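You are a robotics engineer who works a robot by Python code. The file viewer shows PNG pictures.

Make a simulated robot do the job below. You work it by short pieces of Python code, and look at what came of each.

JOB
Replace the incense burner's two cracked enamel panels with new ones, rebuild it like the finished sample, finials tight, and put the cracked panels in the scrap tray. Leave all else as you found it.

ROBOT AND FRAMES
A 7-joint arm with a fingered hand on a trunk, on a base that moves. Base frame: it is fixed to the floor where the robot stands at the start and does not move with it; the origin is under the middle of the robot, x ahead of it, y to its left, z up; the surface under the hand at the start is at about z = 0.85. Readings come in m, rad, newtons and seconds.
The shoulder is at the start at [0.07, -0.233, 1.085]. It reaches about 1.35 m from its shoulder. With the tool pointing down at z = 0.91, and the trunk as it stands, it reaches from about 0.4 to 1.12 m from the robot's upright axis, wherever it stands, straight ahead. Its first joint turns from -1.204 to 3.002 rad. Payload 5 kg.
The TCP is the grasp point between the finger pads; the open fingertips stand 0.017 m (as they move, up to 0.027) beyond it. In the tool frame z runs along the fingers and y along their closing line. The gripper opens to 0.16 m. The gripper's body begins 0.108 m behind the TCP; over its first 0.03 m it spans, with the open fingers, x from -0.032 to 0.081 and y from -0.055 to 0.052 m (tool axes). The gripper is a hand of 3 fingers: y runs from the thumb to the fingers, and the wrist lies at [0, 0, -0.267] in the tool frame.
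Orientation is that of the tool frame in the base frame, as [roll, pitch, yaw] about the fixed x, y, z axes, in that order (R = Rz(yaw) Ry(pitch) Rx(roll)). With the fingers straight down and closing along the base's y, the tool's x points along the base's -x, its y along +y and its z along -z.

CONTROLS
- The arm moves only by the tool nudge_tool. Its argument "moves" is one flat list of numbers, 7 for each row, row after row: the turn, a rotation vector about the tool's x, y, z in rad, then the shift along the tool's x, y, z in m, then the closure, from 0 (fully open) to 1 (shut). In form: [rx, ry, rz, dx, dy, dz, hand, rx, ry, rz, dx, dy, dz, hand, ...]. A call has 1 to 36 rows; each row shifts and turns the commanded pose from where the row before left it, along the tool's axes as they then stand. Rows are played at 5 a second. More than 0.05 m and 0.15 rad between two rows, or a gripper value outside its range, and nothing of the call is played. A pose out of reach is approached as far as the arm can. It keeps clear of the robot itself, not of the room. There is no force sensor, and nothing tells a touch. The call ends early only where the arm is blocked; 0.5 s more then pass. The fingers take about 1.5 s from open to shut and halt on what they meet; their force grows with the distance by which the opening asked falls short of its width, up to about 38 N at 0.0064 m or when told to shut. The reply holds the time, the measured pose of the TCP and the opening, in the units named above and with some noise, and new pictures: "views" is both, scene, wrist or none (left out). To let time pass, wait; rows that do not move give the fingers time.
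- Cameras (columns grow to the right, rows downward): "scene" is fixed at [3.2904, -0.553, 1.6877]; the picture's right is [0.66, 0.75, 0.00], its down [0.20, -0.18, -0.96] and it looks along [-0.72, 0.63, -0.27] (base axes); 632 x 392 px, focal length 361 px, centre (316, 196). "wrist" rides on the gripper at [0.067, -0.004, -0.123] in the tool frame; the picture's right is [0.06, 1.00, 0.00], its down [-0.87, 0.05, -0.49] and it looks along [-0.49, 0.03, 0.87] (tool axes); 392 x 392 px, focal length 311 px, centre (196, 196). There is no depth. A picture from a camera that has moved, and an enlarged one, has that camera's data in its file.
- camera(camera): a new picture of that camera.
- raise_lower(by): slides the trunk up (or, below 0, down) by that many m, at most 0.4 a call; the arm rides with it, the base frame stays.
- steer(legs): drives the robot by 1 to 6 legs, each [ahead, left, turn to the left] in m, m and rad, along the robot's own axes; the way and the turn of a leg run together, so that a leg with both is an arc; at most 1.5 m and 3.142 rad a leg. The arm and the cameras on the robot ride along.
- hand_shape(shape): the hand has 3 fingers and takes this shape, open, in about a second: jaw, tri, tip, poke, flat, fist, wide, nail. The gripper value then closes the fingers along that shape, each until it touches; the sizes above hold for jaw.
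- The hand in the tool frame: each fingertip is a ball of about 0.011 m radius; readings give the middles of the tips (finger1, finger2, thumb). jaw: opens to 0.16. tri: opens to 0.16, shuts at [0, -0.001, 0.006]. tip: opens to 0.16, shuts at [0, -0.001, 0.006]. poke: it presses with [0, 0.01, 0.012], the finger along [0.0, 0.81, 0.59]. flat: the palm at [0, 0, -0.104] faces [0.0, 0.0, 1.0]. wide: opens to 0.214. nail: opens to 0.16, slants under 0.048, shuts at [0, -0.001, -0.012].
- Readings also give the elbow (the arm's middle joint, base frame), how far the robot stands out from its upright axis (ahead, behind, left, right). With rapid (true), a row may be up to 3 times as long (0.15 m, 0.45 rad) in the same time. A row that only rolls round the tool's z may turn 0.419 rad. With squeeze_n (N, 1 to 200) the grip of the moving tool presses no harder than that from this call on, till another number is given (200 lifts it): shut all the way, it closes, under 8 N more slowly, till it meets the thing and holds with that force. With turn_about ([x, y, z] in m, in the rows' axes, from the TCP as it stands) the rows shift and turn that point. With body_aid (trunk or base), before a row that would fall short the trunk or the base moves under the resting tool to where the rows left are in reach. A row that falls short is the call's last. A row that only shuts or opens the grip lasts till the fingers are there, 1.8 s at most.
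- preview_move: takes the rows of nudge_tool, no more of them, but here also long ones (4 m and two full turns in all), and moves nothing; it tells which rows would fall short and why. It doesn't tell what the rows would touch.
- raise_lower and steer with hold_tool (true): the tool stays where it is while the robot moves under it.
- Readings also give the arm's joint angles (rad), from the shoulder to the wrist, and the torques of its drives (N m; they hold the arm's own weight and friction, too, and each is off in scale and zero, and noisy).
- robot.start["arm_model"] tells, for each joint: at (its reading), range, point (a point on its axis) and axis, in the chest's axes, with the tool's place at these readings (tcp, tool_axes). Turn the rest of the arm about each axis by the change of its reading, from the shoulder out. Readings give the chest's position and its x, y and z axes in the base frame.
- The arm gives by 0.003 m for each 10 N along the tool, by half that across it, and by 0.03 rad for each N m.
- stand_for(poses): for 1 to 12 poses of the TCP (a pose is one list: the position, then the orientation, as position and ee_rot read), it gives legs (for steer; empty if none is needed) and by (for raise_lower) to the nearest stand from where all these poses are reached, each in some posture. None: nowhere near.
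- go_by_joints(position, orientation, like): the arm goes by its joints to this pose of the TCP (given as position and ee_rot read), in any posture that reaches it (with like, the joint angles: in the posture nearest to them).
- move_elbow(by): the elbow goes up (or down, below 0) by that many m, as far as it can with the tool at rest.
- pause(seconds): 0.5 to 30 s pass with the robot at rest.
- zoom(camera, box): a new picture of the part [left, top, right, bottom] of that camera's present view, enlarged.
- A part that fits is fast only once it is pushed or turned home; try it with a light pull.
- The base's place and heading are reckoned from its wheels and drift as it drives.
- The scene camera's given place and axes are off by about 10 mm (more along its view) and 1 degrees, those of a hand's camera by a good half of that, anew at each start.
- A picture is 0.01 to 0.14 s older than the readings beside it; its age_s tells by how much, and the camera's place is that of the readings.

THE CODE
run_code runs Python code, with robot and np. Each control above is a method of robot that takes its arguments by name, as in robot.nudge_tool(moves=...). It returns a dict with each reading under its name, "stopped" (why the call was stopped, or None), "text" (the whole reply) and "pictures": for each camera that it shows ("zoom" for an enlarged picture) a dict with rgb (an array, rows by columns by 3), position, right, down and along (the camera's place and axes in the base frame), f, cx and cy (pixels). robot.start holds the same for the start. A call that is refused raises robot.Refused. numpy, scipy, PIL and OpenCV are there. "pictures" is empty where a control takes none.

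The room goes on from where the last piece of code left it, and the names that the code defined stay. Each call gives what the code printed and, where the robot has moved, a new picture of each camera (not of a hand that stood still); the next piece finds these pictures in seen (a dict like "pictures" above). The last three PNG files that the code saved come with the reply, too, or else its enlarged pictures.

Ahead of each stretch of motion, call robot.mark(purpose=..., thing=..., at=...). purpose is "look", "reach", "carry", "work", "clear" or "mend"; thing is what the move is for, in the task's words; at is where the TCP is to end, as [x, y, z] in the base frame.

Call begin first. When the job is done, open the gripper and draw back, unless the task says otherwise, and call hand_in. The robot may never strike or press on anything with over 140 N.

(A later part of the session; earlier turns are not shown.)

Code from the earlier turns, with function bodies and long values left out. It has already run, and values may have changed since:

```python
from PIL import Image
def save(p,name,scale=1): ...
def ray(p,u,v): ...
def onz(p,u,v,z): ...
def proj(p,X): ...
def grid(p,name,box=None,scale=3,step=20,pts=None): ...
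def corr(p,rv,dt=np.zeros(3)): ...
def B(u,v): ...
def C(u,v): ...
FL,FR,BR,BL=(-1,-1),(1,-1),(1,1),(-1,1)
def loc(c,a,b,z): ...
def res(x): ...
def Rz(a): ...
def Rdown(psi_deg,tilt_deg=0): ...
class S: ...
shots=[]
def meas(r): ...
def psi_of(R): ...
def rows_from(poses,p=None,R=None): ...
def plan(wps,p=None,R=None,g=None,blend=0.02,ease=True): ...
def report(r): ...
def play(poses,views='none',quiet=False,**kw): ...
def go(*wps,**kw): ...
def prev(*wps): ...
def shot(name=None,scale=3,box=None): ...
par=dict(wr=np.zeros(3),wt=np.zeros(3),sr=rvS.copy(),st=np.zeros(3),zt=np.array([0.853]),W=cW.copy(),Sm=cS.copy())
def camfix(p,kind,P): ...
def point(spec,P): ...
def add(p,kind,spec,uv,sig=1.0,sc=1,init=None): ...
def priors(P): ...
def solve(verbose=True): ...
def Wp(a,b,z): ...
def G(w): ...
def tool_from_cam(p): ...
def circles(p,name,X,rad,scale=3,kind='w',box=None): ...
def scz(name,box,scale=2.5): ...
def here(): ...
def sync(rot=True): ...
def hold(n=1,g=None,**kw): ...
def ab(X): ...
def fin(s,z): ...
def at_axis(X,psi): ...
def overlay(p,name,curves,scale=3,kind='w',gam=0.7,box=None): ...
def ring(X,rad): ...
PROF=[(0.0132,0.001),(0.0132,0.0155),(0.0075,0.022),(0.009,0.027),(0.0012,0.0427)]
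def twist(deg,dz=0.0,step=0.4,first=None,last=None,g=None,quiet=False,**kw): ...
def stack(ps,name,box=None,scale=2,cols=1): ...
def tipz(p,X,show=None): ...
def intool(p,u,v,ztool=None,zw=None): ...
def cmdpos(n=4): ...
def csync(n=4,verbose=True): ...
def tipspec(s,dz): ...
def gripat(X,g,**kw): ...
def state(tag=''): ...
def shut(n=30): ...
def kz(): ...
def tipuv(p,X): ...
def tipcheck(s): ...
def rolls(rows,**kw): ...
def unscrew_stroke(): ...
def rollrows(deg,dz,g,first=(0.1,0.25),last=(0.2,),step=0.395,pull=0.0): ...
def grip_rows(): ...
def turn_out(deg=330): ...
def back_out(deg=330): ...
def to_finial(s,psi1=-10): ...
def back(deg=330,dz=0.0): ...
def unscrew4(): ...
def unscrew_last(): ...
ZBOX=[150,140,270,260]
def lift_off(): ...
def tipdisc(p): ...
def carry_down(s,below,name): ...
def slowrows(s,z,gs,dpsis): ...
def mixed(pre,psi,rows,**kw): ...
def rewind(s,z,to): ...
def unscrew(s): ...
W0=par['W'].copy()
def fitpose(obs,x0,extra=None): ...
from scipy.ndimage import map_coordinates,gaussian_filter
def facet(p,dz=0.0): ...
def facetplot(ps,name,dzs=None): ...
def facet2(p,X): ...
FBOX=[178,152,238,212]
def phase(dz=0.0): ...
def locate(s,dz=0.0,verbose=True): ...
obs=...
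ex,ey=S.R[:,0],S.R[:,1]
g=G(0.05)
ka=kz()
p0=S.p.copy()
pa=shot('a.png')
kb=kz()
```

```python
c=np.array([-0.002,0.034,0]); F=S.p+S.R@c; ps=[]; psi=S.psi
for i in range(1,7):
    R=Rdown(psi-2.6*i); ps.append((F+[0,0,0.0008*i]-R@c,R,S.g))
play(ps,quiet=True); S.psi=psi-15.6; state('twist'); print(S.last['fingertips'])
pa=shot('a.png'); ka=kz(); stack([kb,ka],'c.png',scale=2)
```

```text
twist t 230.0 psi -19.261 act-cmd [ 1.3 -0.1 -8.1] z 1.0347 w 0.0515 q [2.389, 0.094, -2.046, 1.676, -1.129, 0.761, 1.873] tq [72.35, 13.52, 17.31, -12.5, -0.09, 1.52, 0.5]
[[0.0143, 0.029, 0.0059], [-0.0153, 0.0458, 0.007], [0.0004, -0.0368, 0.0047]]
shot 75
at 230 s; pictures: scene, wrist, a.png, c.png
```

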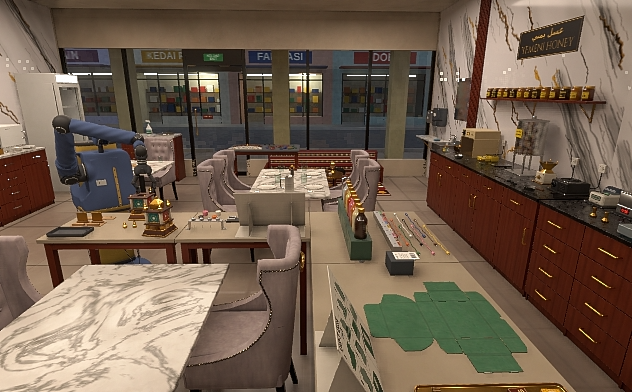

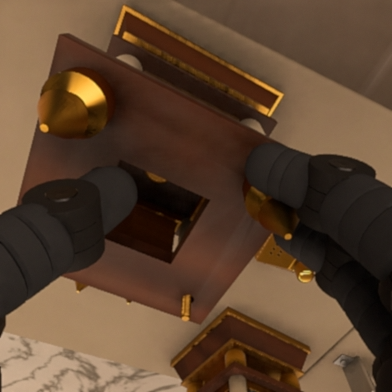

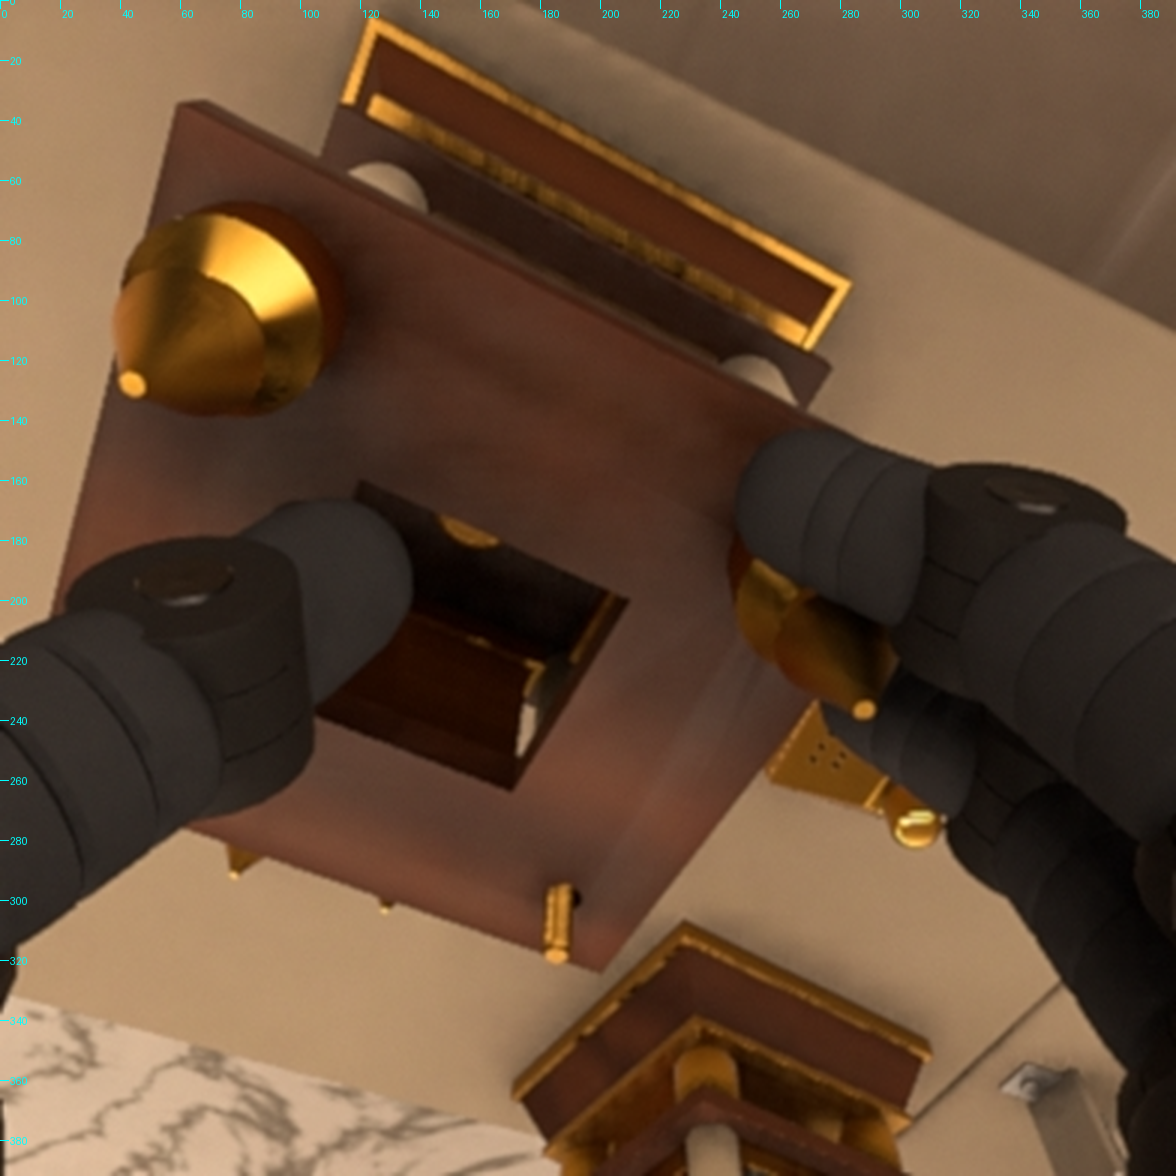

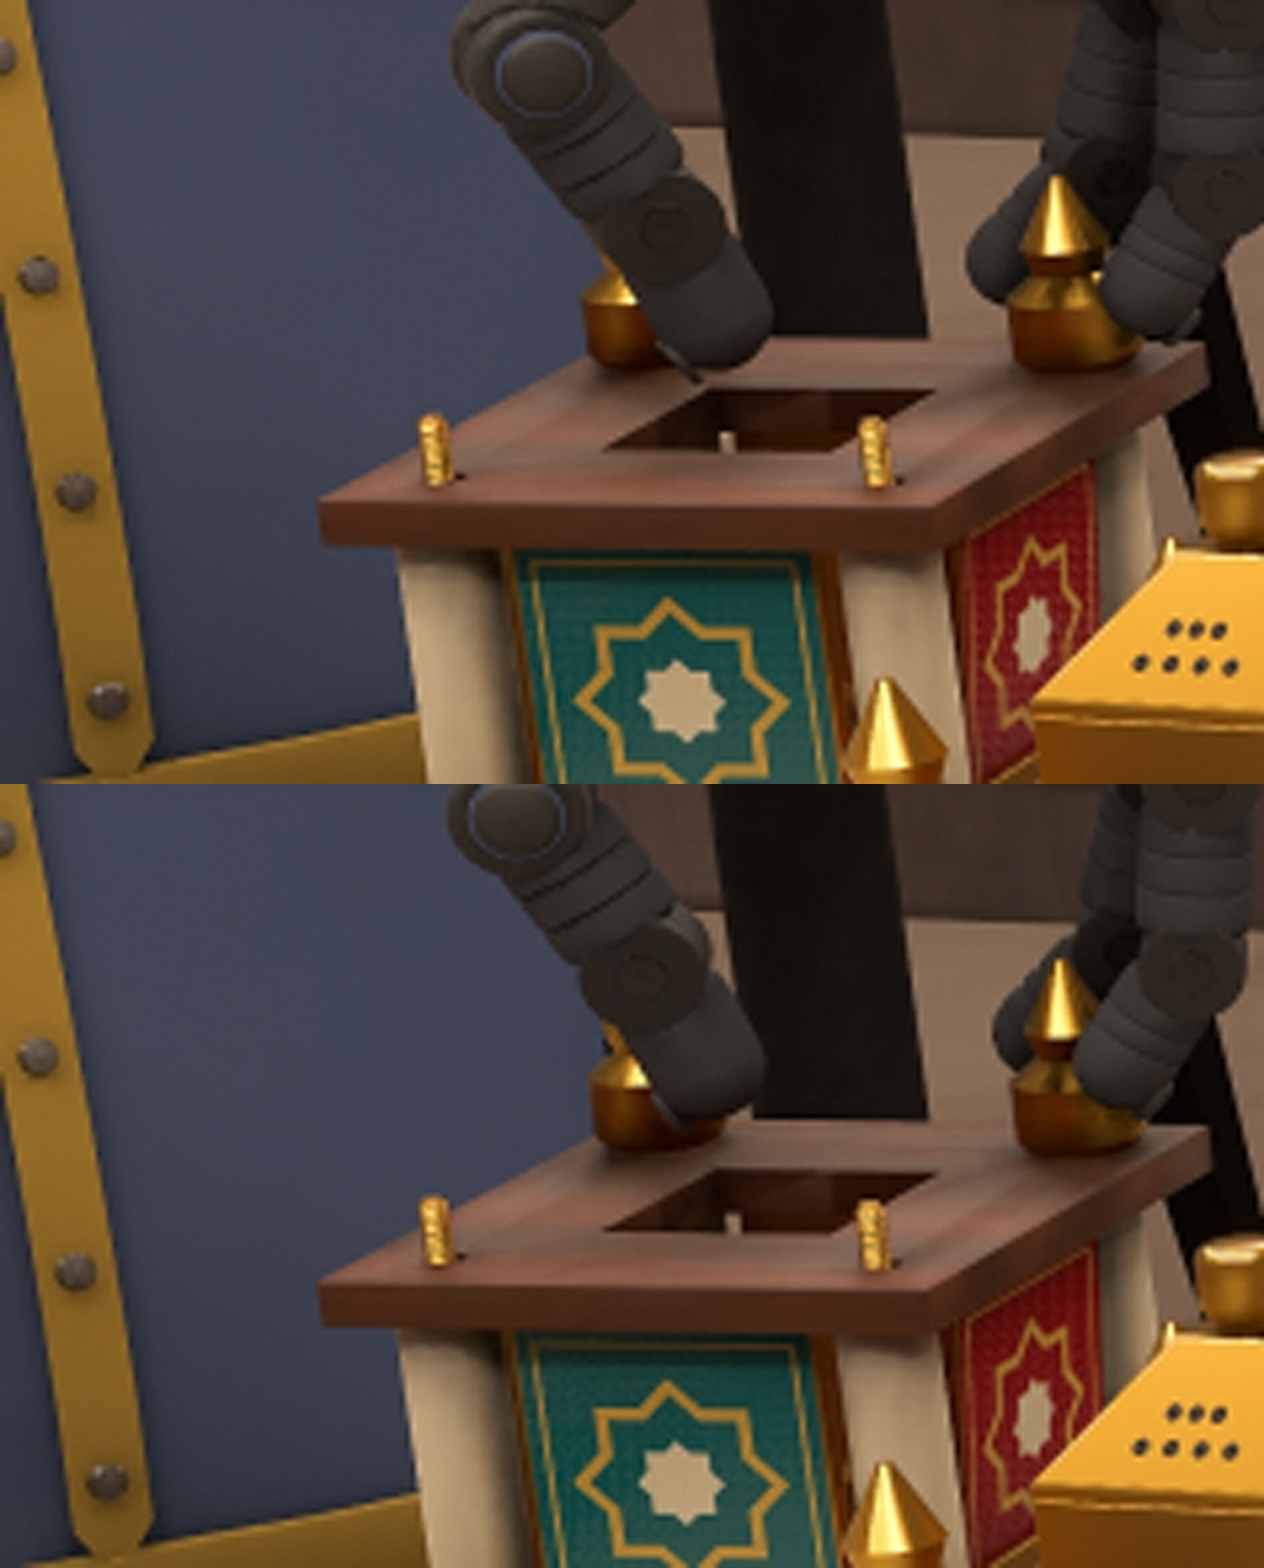

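```python
F=S.p+S.R@c; ps=[]; psi=S.psi; R=S.R
for i in range(1,4): ps.append((F+[0,0,-0.0023*i]-R@c,R,S.g))
F=F+[0,0,-0.0069]; d=R@np.array([0.001,0.007,0]); 
for i in range(1,7):
    R=Rdown(psi+3*i); ps.append((F+d*min(i/4,1)-R@c,R,S.g))
play(ps,quiet=True); S.psi=psi+18; state('slide'); print(S.last['fingertips'])
pa=shot('a.png'); kb=kz(); stack([ka,kb],'c.png',scale=2)
```

```text
slide t 233.1 psi -1.2609999999999992 act-cmd [-0.4  0.8 -0.4] z 1.0355 w 0.0504 q [2.407, 0.082, -2.093, 1.655, -1.059, 0.789, 1.578] tq [60.29, 11.58, 9.83, -10.1, -0.71, 0.04, 0.22]
[[0.0146, 0.0372, 0.0054], [-0.0148, 0.0347, 0.0062], [0.0004, -0.0368, 0.0047]]
shot 76
at 233 s; pictures: scene, wrist, a.png, c.png
```

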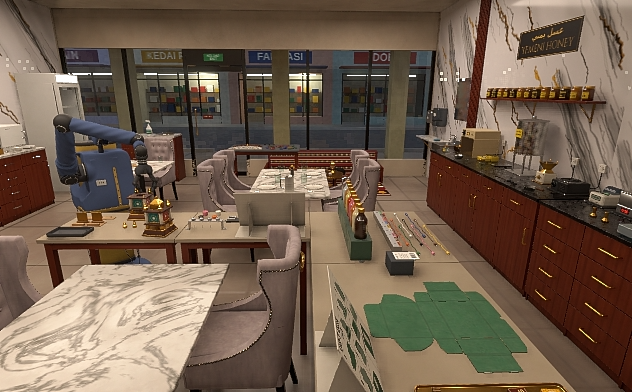

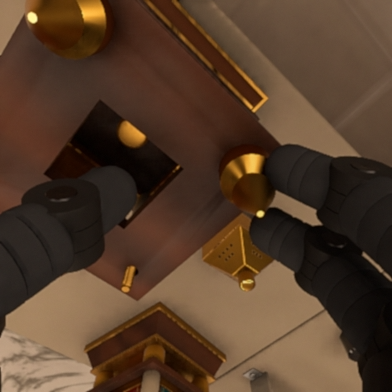

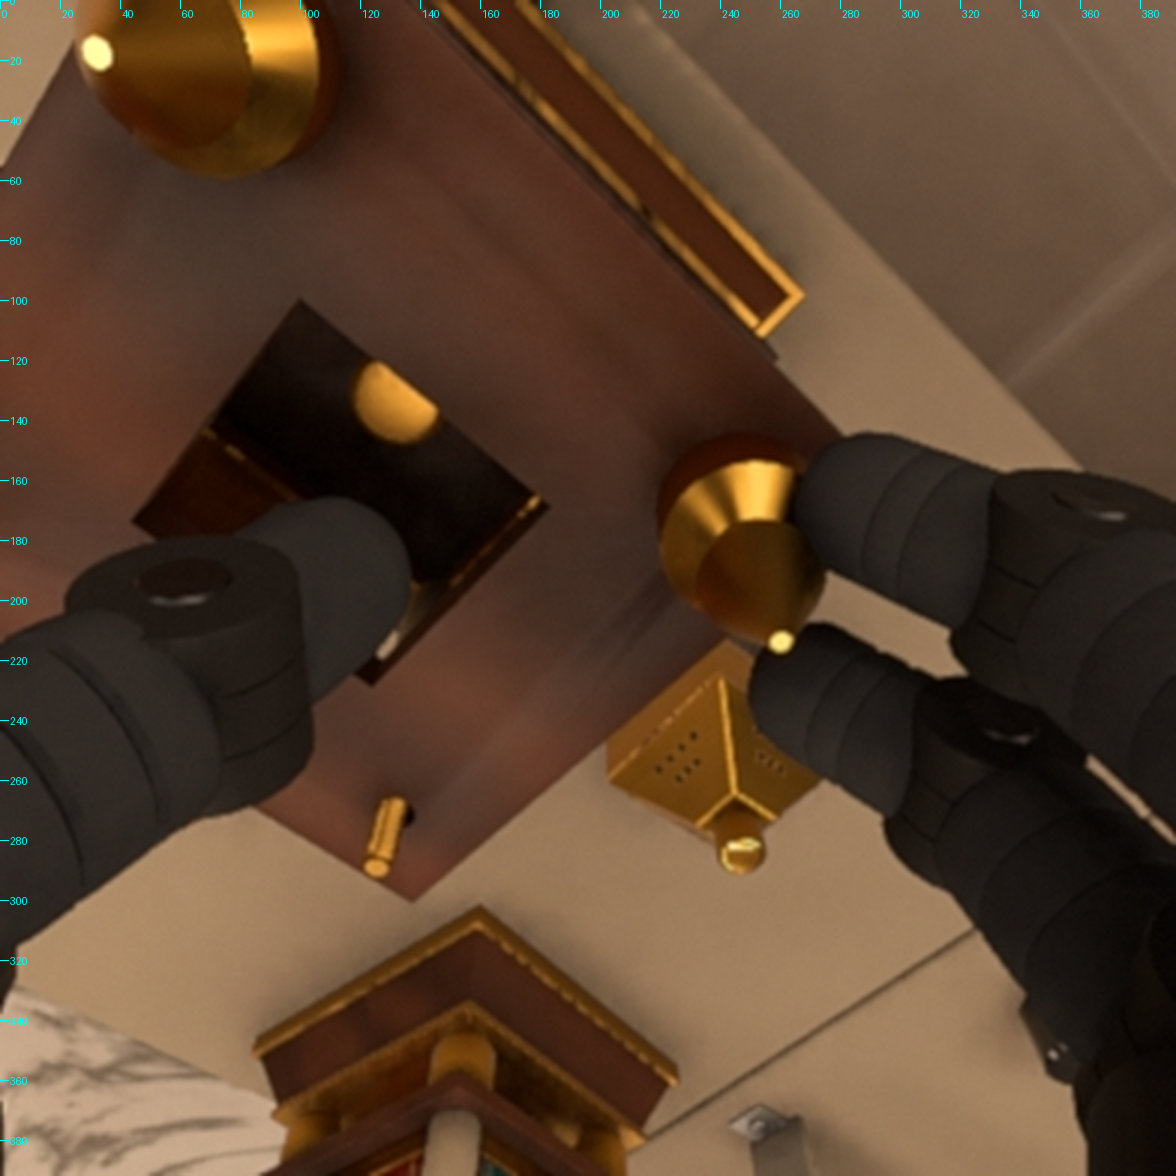

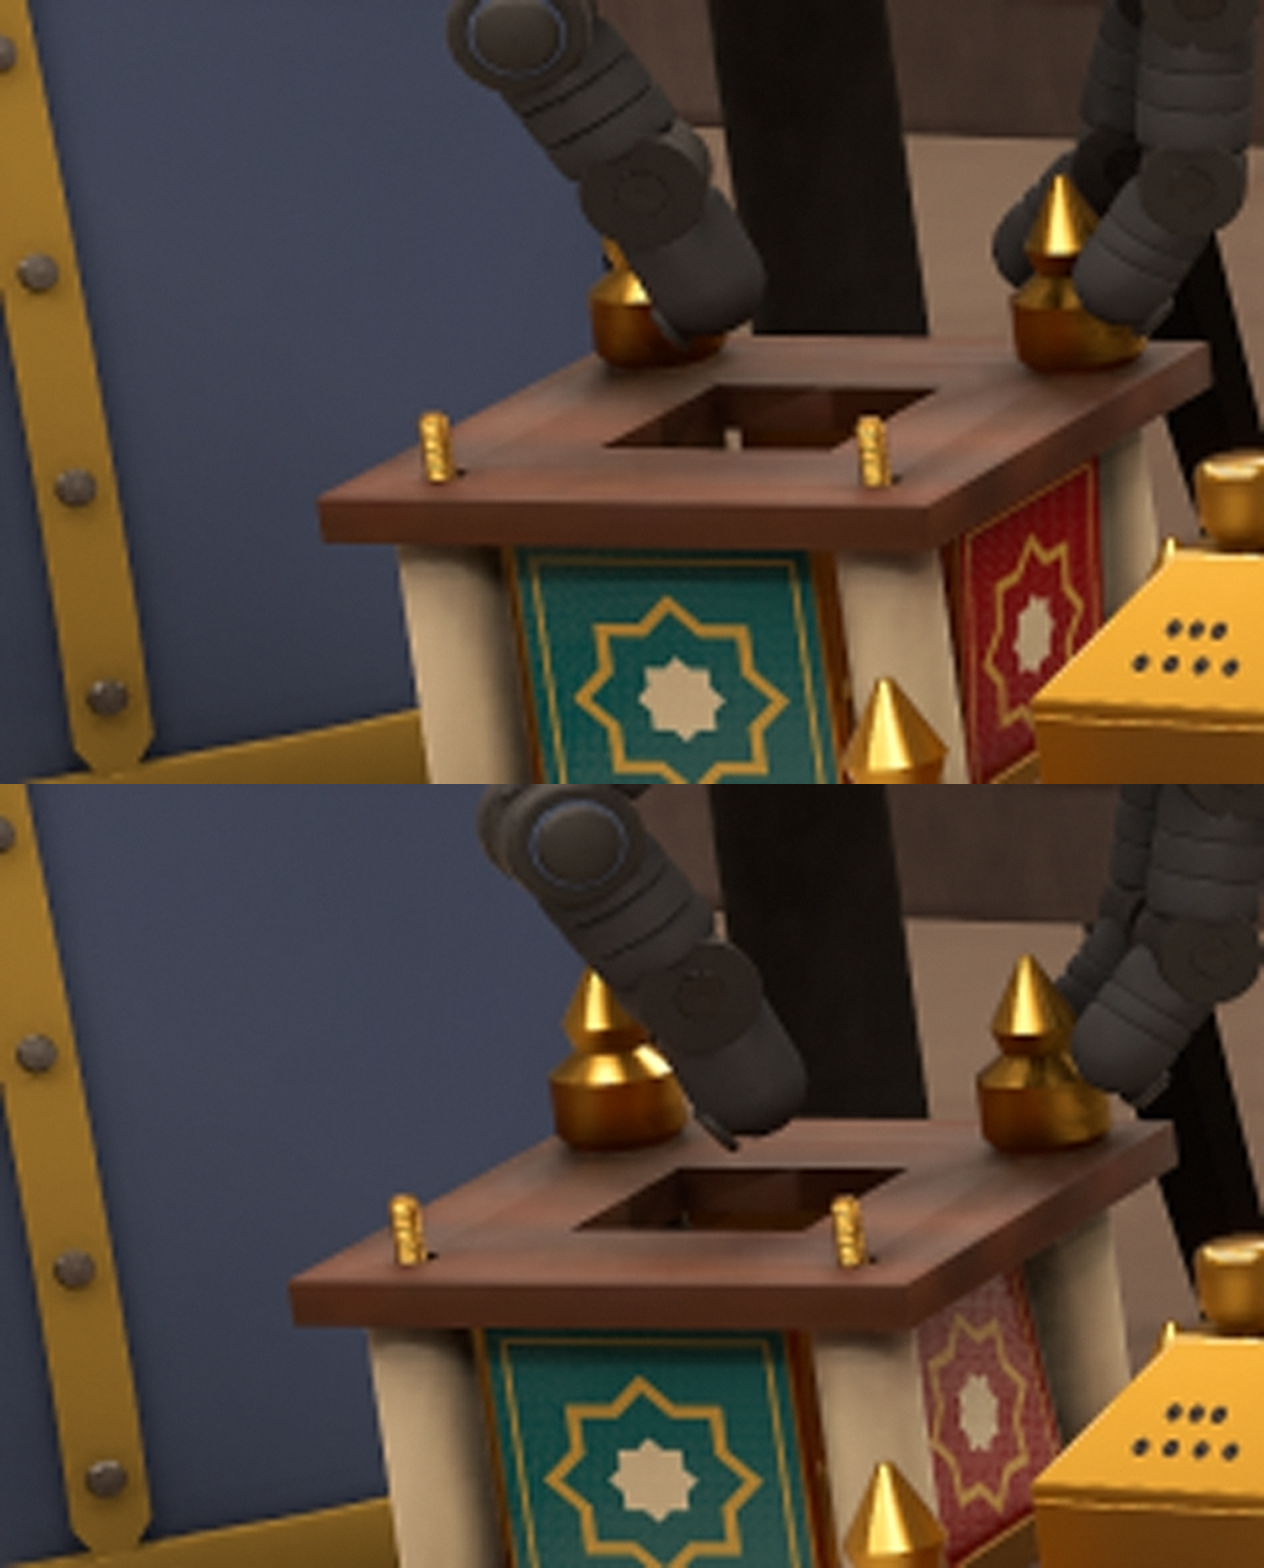

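```python
obs=[(pa,'w','baset',BR,(804,295),3,1),(pa,'w','tip',BL,(97,52),3,1),(pa,'w','tip',BR,(781,642),3,1),(pa,'w','stud',FR,(376,868),3,1),
(kb,'s','tip',BR,(1026,955-784),2,1),(kb,'s','stud',FL,(404,1199-784),2,1),(kb,'s','stud',FR,(846,1199-784),2,1)]
x=fitpose(obs,par['W']); par['W']=x[:3].copy(); YW=np.degrees(x[2]); print(W0)
kk=scz('b.png',[124,188,150,214],2.5)
z=shot('a.png',box=[30,90,200,260])
```

```text
[0.7136 0.0791] yaw 49.48 [] res [ 0.3  0.2 -0.3  0.4 -0.4  0.3  0.1  0.  -0.  -1.  -0.1 -2.3 -0.1 -1.4]
[0.7271086  0.03774251 0.93902508]
shot 77
at 233 s; pictures: b.png, a.png
```

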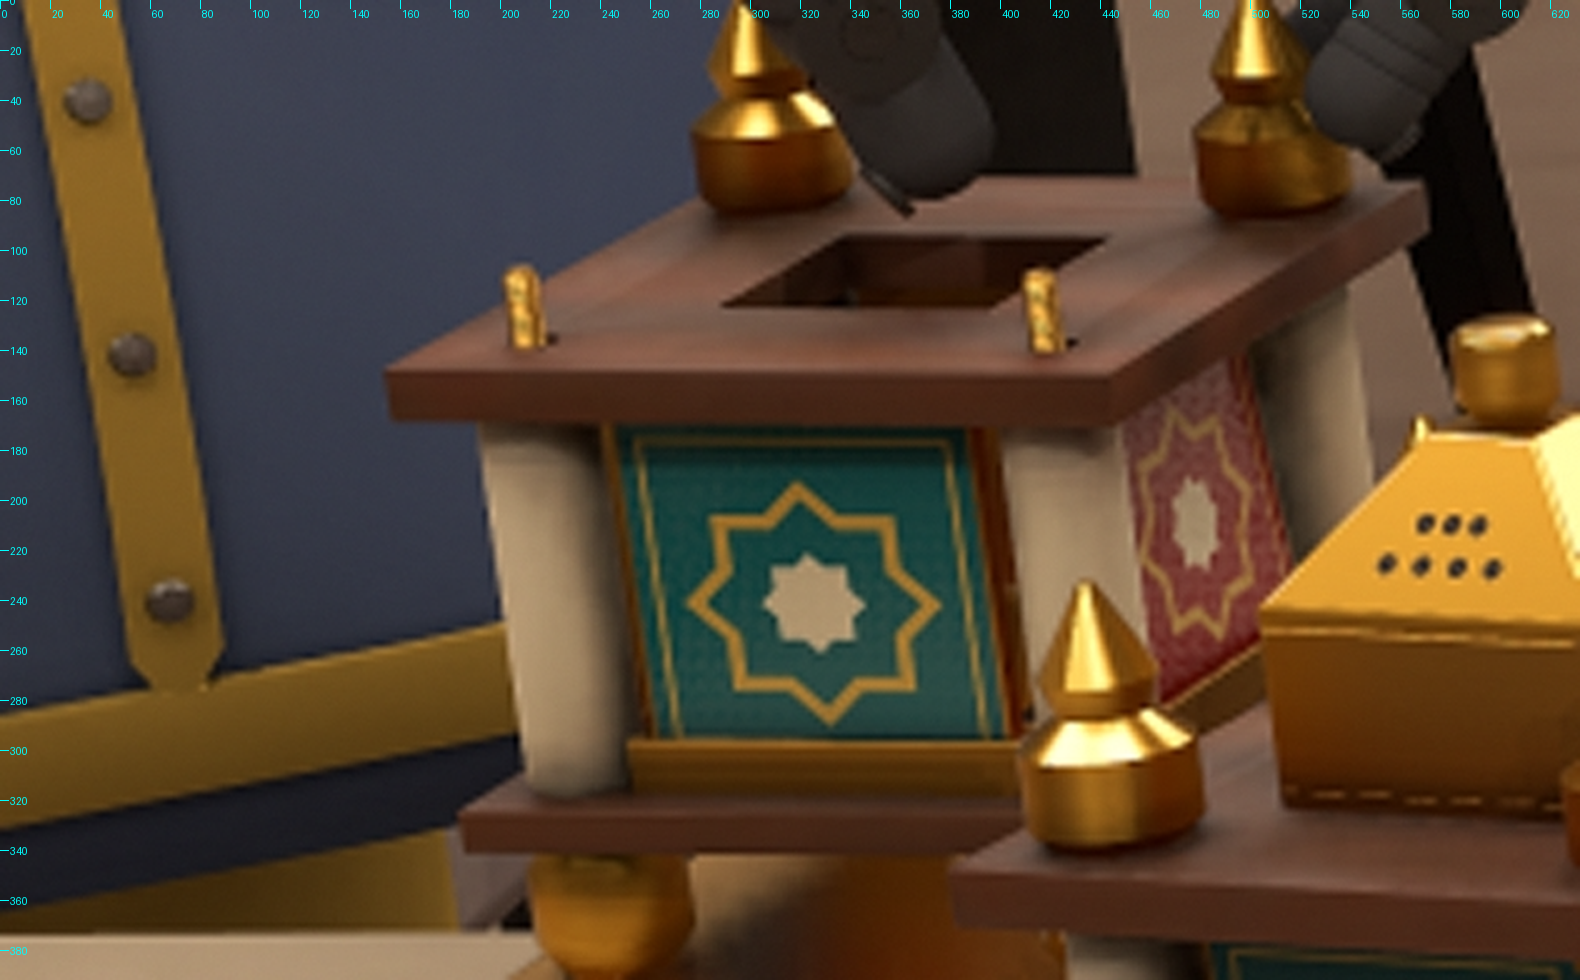

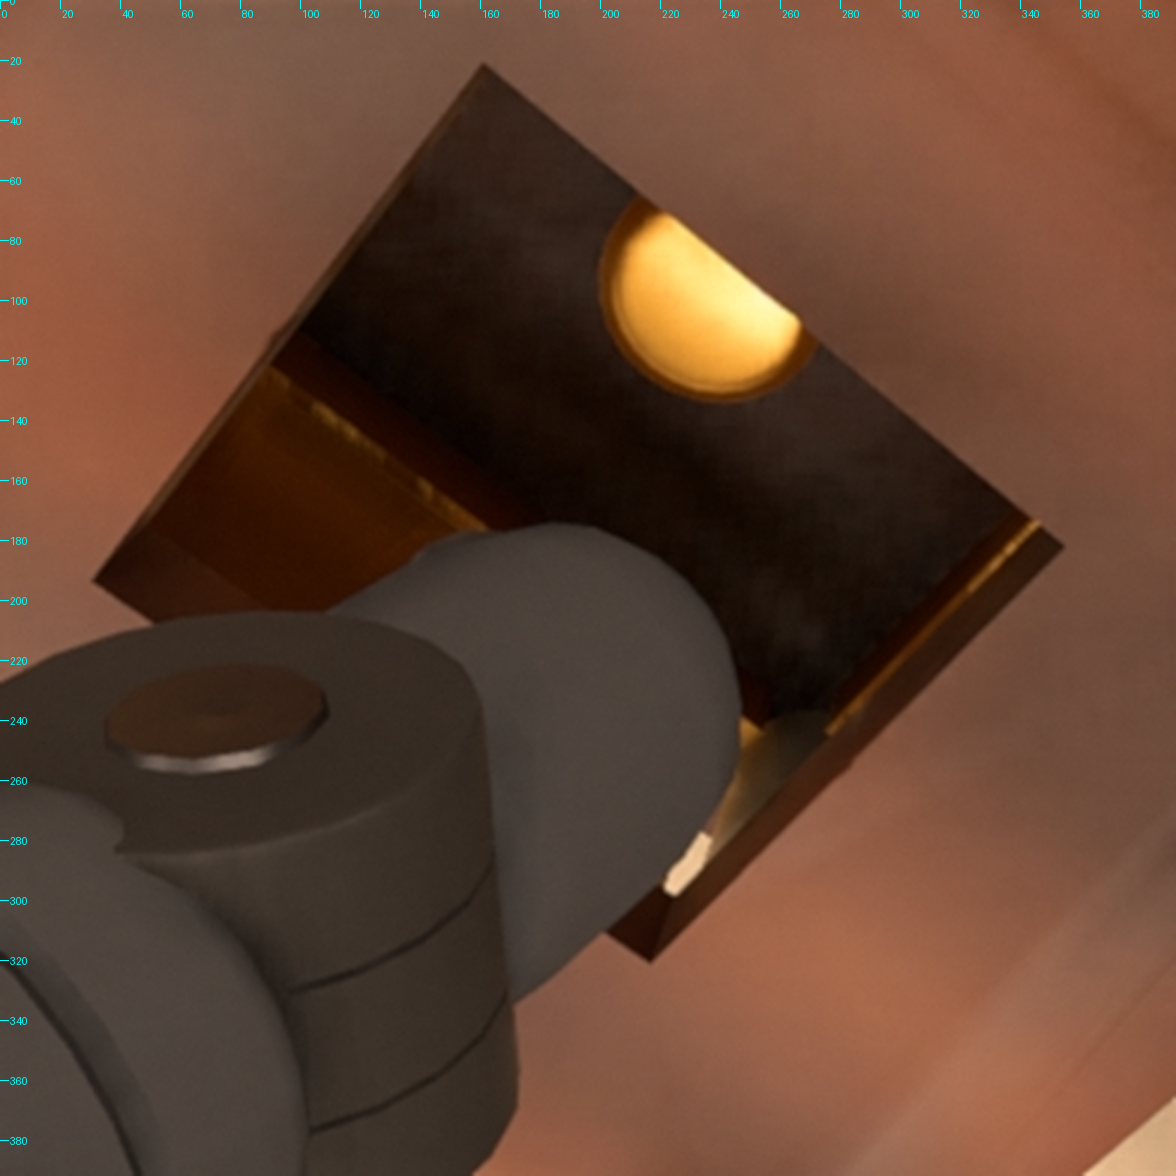

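```python
robot.mark(purpose='mend',thing='third finial (grip anew)',at=list(fin(BR,1.025)))
csync(2); COFF=np.array([0.0,0.0035,0])
r=go(dict(**at_axis(fin(BR,1.033),5),v=0.007,g=G(0.044)),quiet=True); S.psi=5
pre,psi=slowrows(BR,1.029,[G(0.044)]*2,[2,6]); mixed(pre,psi,rollrows(150-psi,0,G(0.044),first=(0.25,)))
def settle(s,X,z,g,n=2):
    """bring the measured axis of the grip to X at height z"""
    p,R=here(); e=np.array([X[0],X[1],z])-(p+R@COFF)
    play([(S.p+e*(i+1)/n,S.R,g) for i in range(n)],quiet=True)
X=locate(BR); settle(BR,X,1.0252,G(0.036),3); state('low'); print(S.last['fingertips']); locate(BR); phase(); grid(shots[-2],'a.png',scale=2)
```

```text
csync [ 0.1 -0.1 -0.6] [ 0.    0.   -0.01] actual-cmd [-0.5  0.9  0.2]
shot 78
finial - model mm [ 0.6 -0.9] in tool [  1.5   3.8 -20.2] 319
low t 237.9 psi 150.0 act-cmd [-0.2 -0.3  1.1] z 1.0257 w 0.0349 q [2.58, -0.073, -2.375, 1.681, -0.56, 0.908, -0.798] tq [54.48, 15.77, 5.55, -11.81, -0.11, 0.27, 0.18]
[[0.0151, 0.0288, 0.0069], [-0.0145, 0.0283, 0.0057], [-0.0003, -0.0289, 0.0055]]
shot 79
finial - model mm [ 0.9 -1. ] in tool [ -0.2   3.3 -24.1] 334
shot 80
shot 81
facets (np.float64(3.2), 'hand', np.float64(-30.2), 'rel', np.float64(7.7), 'amp um', 24, 'fit um', 26, 'r', np.float64(0.0127))
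at 238 s; pictures: scene, wrist, a.png
```

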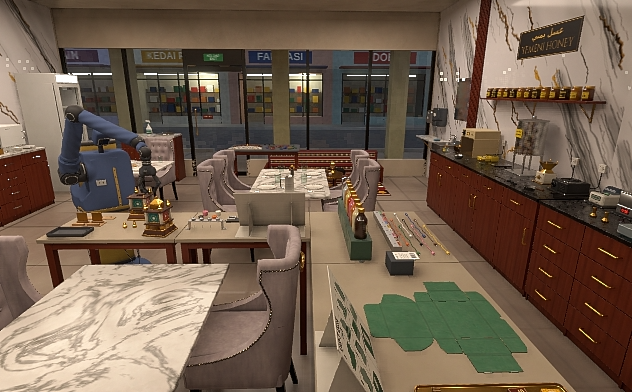

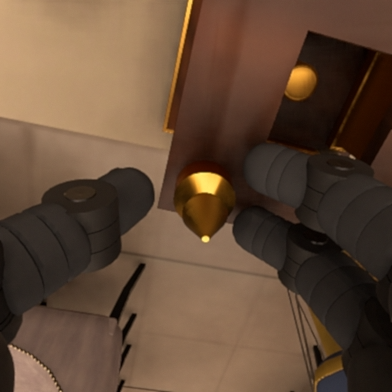

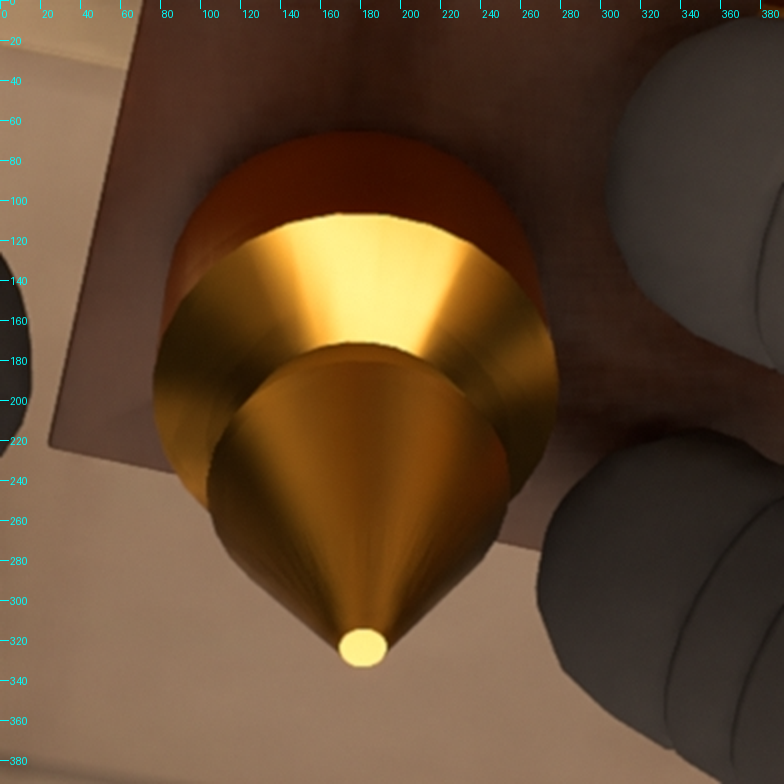

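```python
GF=G(0.007)
def tipsok(tag,lim=0.006):
    t=np.array(S.last['fingertips']); state(tag); print('   tips',t[:,1],t[:,2])
    return abs(t[0,1]-t[1,1])<lim and t[:2,1].min()>0.0085 and t[2,1]<-0.012
r=hold(1,g=GF,squeeze_n=22,quiet=True); r=robot.pause(seconds=0.5); S.last=r
ok=tipsok('shut'); locate(BR); phase(); grid(shots[-2],'a.png',scale=2)
if ok:
    COFF=np.array([0.0,0.004,0]); robot.mark(purpose='work',thing='third finial (unscrew)',at=list(S.p))
    rolls([(0.07,0,GF),(0.105,0,GF)]); ok=tipsok('+10'); phase(); grid(shots[-2],'b.png',scale=2)
```

```text
shut t 239.6 psi 150.0 act-cmd [0.2 1.6 0.8] z 1.0254 w 0.0139 q [2.58, -0.073, -2.375, 1.681, -0.56, 0.908, -0.798] tq [56.49, 16.84, 6.27, -11.92, -0.22, 0.41, 0.23]
   tips [ 0.0163  0.0164 -0.0166] [0.0063 0.0058 0.0037]
shot 82
finial - model mm [1.  0.9] in tool [ -0.4   3.5 -24.4] 328
shot 83
shot 84
facets (np.float64(2.3), 'hand', np.float64(-30.1), 'rel', np.float64(6.8), 'amp um', 6, 'fit um', 24, 'r', np.float64(0.0128))
+10 t 240.5 psi 160.027 act-cmd [ 0.2  0.3 -0.6] z 1.024 w 0.0132 q [2.557, -0.054, -2.339, 1.679, -0.621, 0.897, -1.002] tq [55.38, 15.32, 6.73, -10.47, -0.31, 1.07, -0.01]
   tips [ 0.0163  0.0162 -0.0166] [0.0063 0.0059 0.0037]
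shot 85
shot 86
facets (np.float64(3.9), 'hand', np.float64(-20.2), 'rel', np.float64(11.2), 'amp um', 115, 'fit um', 133, 'r', np.float64(0.0125))
at 240 s; pictures: scene, wrist, a.png, b.png
```

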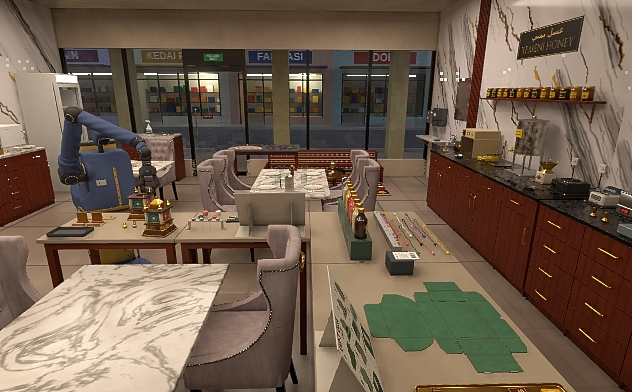

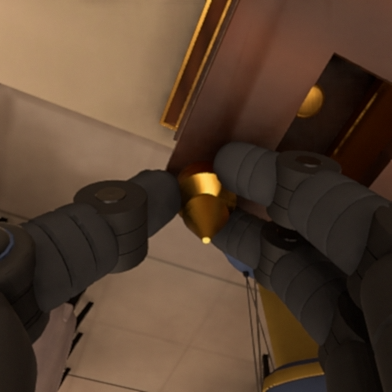

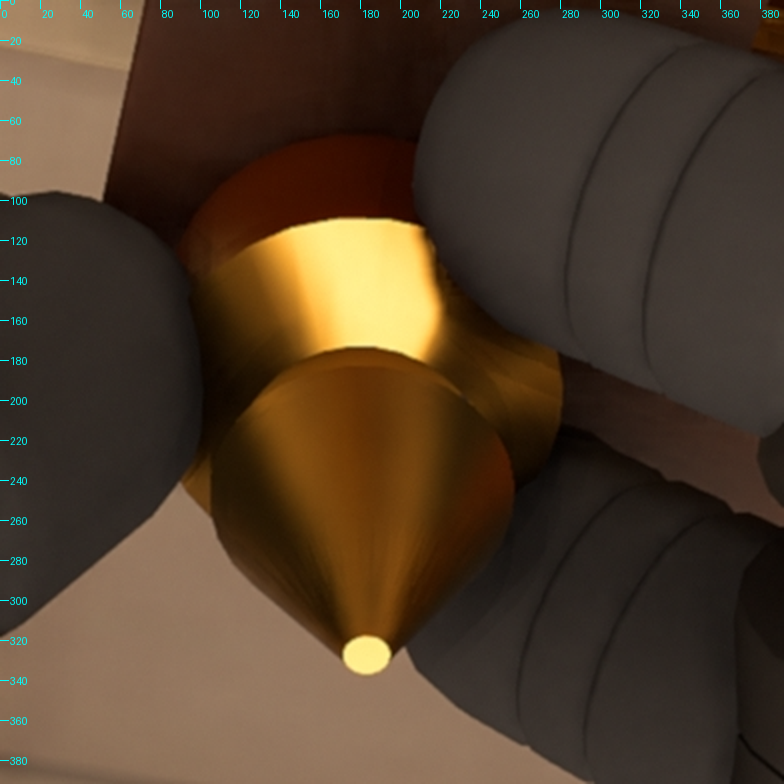

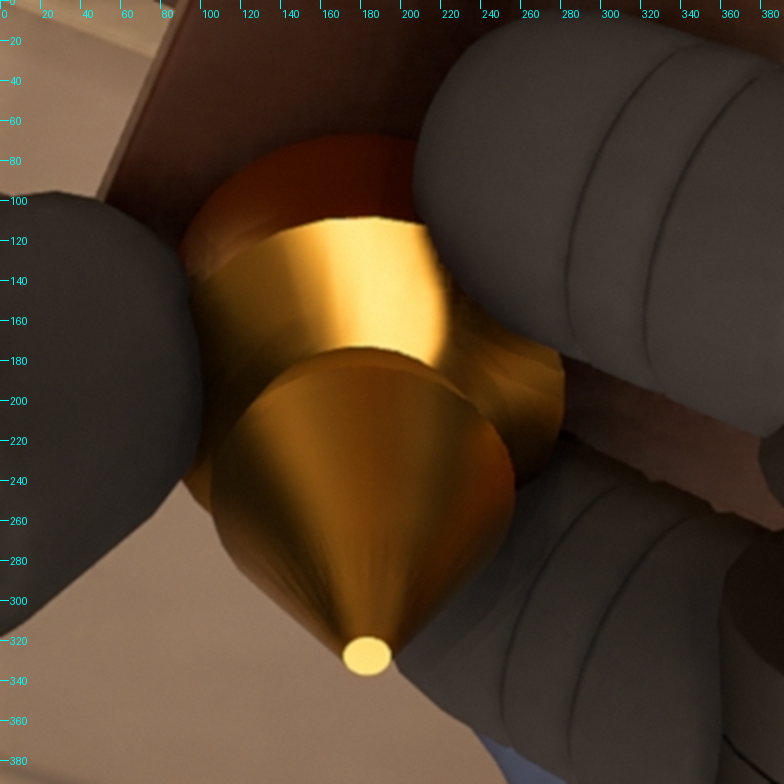

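```python
def gam(p,g=0.55):
    q=dict(p); q['rgb']=(255*(p['rgb']/255.)**g).astype(np.uint8); return q
im=Image.new('RGB',(1176,1400))
for i,k in enumerate((81,84,86)):
    im.paste(Image.fromarray(gam(shots[k])['rgb']).crop((0,50,294,200)).resize((1176,460),Image.LANCZOS),(0,465*i))
im.save('a.png')
def facet3(p,X,lo=-25,hi=55):
    c=camfix(p,'w',par); tp,tR=tool_from_cam(p); a0=np.arctan2(tR[1,0],tR[0,0])
    ang=np.radians(np.arange(lo,hi,0.25)); rr=np.arange(0.0112,0.0146,0.00001); g=gaussian_filter(p['rgb'][...,1].astype(float),0.8); out=[];con=[]
    for a in ang:
        pts=X+np.outer(rr,[np.cos(a0+a),np.sin(a0+a),0]); uv=proj(c,pts)-0.5; y=map_coordinates(g,[uv[:,1],uv[:,0]],order=3,mode='nearest')
        i=np.argmin(np.gradient(y)); l,h=max(i-22,0),min(i+22,len(rr)-1); yy=y[l:h+1]; f=np.clip((yy-yy[-1])/(yy[0]-yy[-1]+1e-6),0,1); out.append(rr[l]+f.sum()*1e-5); con.append(yy[0]-yy[-1])
    out=np.array(out); con=np.array(con); m=con>22; med=np.median(out[con>0.6*con.max()]); m&=abs(out-med)<0.0006
    ang,out,con=ang[m],out[m],con[m]; A=np.c_[np.vander(ang,4),np.cos(28*(ang+a0)),np.sin(28*(ang+a0))]; w0=np.clip(con/60,0,1); w=w0.copy()
    for it in range(8):
        k=np.linalg.lstsq(A*w[:,None],out*w,rcond=None)[0]; e=out-A@k; w=w0/np.sqrt(1+(e/1.5e-5)**2)
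    ph=np.degrees(np.arctan2(k[-1],k[-2]))/28%(360/28)
    return dict(ph=round(float(ph),1),hand=round(float(np.degrees(a0)),1),rel=round(float((ph-np.degrees(a0))%(360/28)),1),amp=round(np.hypot(k[-1],k[-2])*1e6),fit=round(np.median(abs(e))*1e6),span=int(m.sum()/4))
def phase_of(z,f,dz=0):
    u,v,n=tipdisc(z); X=onz(camfix(z,'w',par),u,v,par['tip'][1]+dz); X[2]=par['top'][1]+0.0155+dz; return facet3(f,X)
for k in (52,55,57,59,61,63,81,84,86): print(k,phase_of(shots[k-1],shots[k]))
def phase(dz=0.0):
    z=shot(box=ZBOX); f=shot(box=FBOX); r=phase_of(z,f,dz); print('   facets',r); return r
```

```text
52 {'ph': 4.5, 'hand': -163.8, 'rel': 1.1, 'amp': 30, 'fit': 9, 'span': 72}
55 {'ph': 5.2, 'hand': 99.9, 'rel': 8.2, 'amp': 31, 'fit': 9, 'span': 63}
57 {'ph': 5.3, 'hand': 100.1, 'rel': 8.0, 'amp': 25, 'fit': 9, 'span': 70}
59 {'ph': 7.7, 'hand': 119.5, 'rel': 3.9, 'amp': 31, 'fit': 8, 'span': 57}
61 {'ph': 3.0, 'hand': 124.8, 'rel': 6.8, 'amp': 29, 'fit': 7, 'span': 63}
63 {'ph': 2.6, 'hand': 129.9, 'rel': 1.3, 'amp': 27, 'fit': 8, 'span': 67}
81 {'ph': 4.6, 'hand': -30.2, 'rel': 9.1, 'amp': 32, 'fit': 6, 'span': 65}
84 {'ph': 4.8, 'hand': -30.1, 'rel': 9.2, 'amp': 28, 'fit': 6, 'span': 53}
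86 {'ph': 5.2, 'hand': -20.2, 'rel': 12.5, 'amp': 28, 'fit': 6, 'span': 47}
at 240 s; pictures: a.png
```

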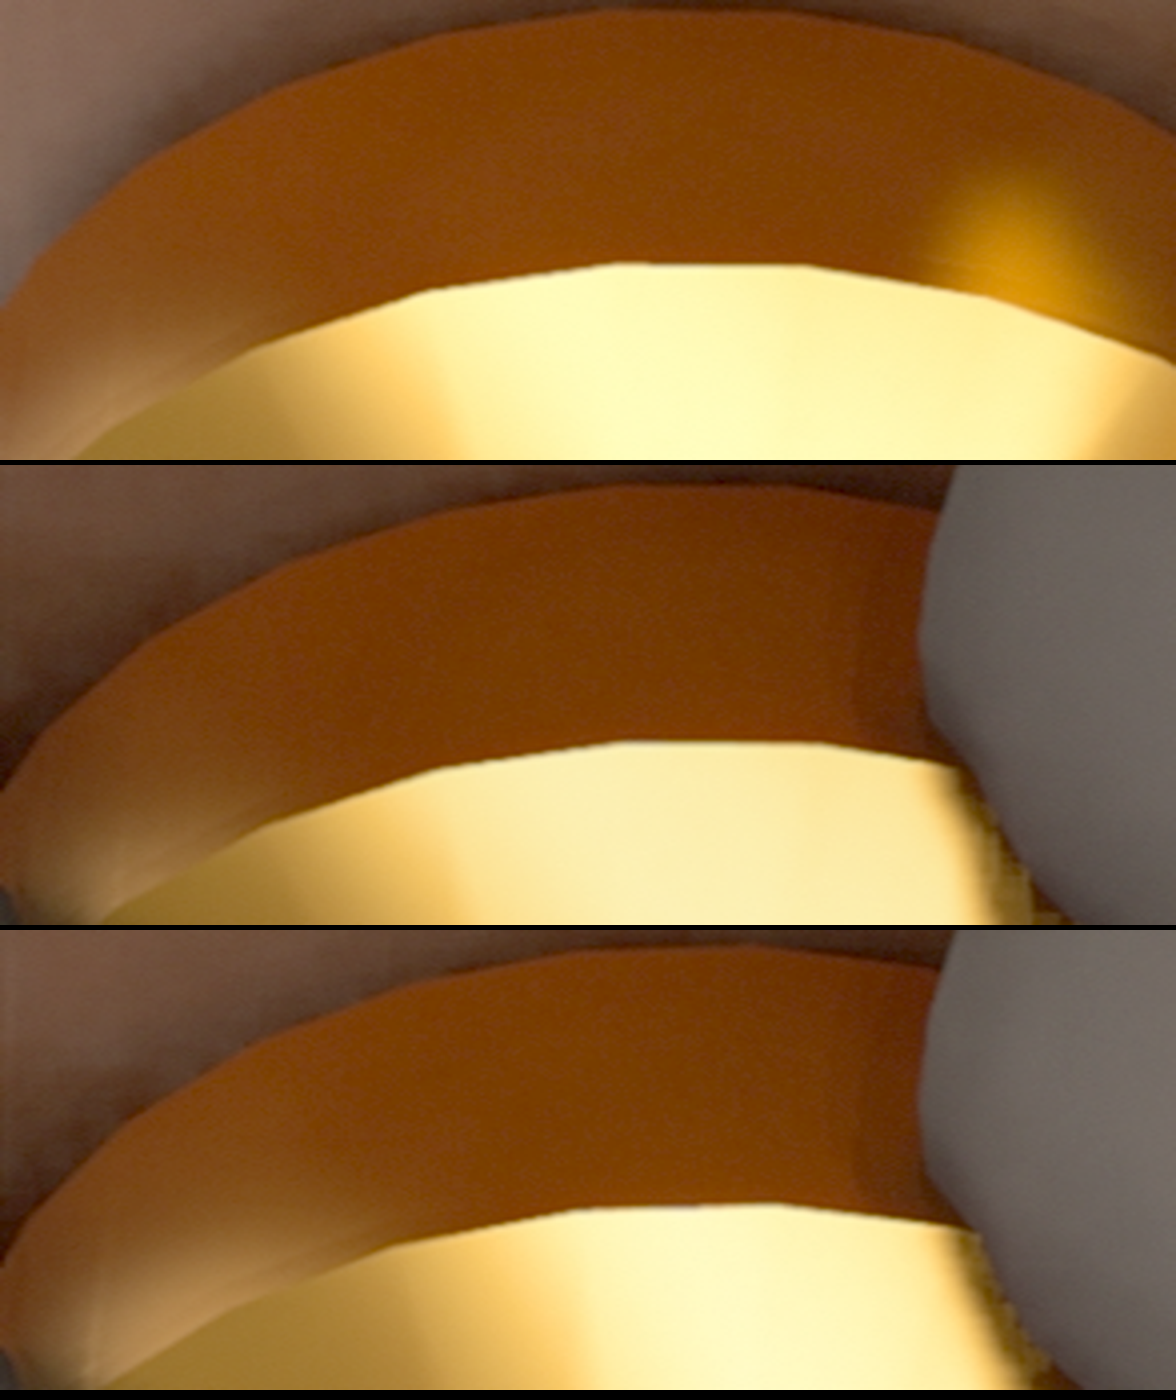

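```python
rolls([(0.105,0,GF)]); ok=tipsok('+6'); phase(); grid(shots[-2],'b.png',scale=2)
```

```text
+6 t 241.1 psi 166.043 act-cmd [-2.1 -0.6 -0.2] z 1.0244 w 0.0133 q [2.541, -0.042, -2.309, 1.677, -0.674, 0.883, -1.131] tq [56.72, 15.89, 5.23, -11.72, -0.82, 0.2, 0.25]
   tips [ 0.0174  0.0152 -0.0166] [0.0062 0.006  0.0037]
shot 87
shot 88
   facets {'ph': 4.9, 'hand': -14.1, 'rel': 6.2, 'amp': 32, 'fit': 8, 'span': 46}
at 241 s; pictures: scene, wrist, b.png
```

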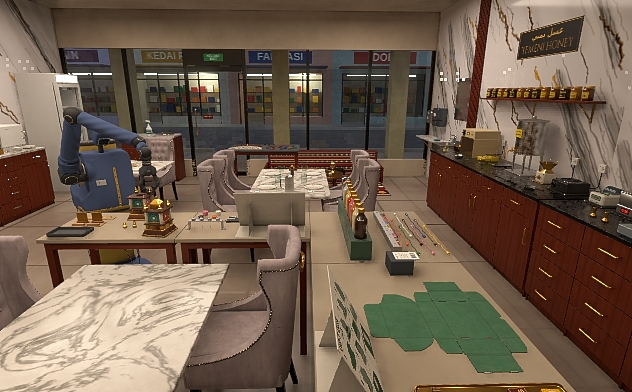

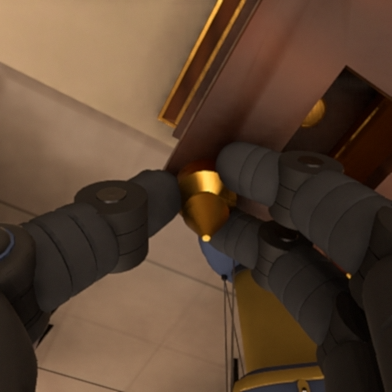

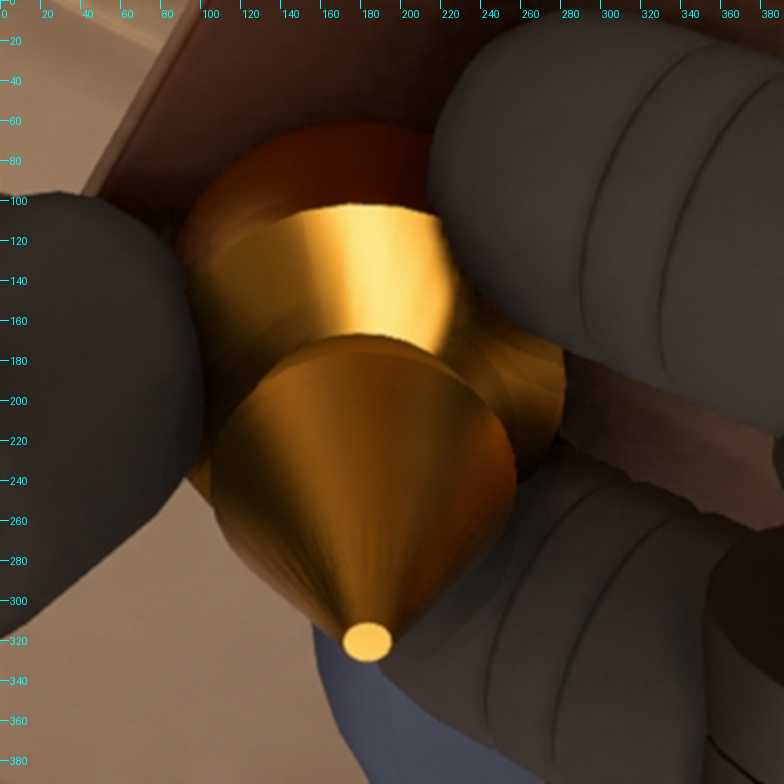

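```python
k=robot.zoom(camera='scene',box=[135,190,145,197])['pictures']['zoom']
X=locate(BR); tp,tR=here(); T=tp+np.array(S.last['fingertips'])@tR.T
print(T,tp)
c=camfix(k,'s',par)
def sph(x,rad,c):
    n=(x-c['position']); n/=np.linalg.norm(n); e1=np.cross(n,[0,0,1]); e1/=np.linalg.norm(e1); e2=np.cross(n,e1); return [x+rad*(e1*np.cos(t)+e2*np.sin(t)) for t in np.linspace(0,2*np.pi,40)]
overlay(k,'a.png',[ring([X[0],X[1],par['top'][1]+h],rr) for rr,h in PROF]+[sph(t,0.011,c) for t in T],kind='s',box=[120,60,520,330],scale=4,gam=0.6)
overlay(k,'b.png',[],kind='s',box=[120,60,520,330],scale=4,gam=0.6)
```

```text
shot 89
finial - model mm [ 0.2 -1.7] in tool [  1.3   3.3 -25.4] 351
[[0.71833443 0.12557621 1.01812877]
 [0.69016334 0.13492289 1.01839158]
 [0.71178513 0.16227318 1.02073253]] [0.70822964 0.14604231 1.02439551]
at 241 s; pictures: a.png, b.png
```

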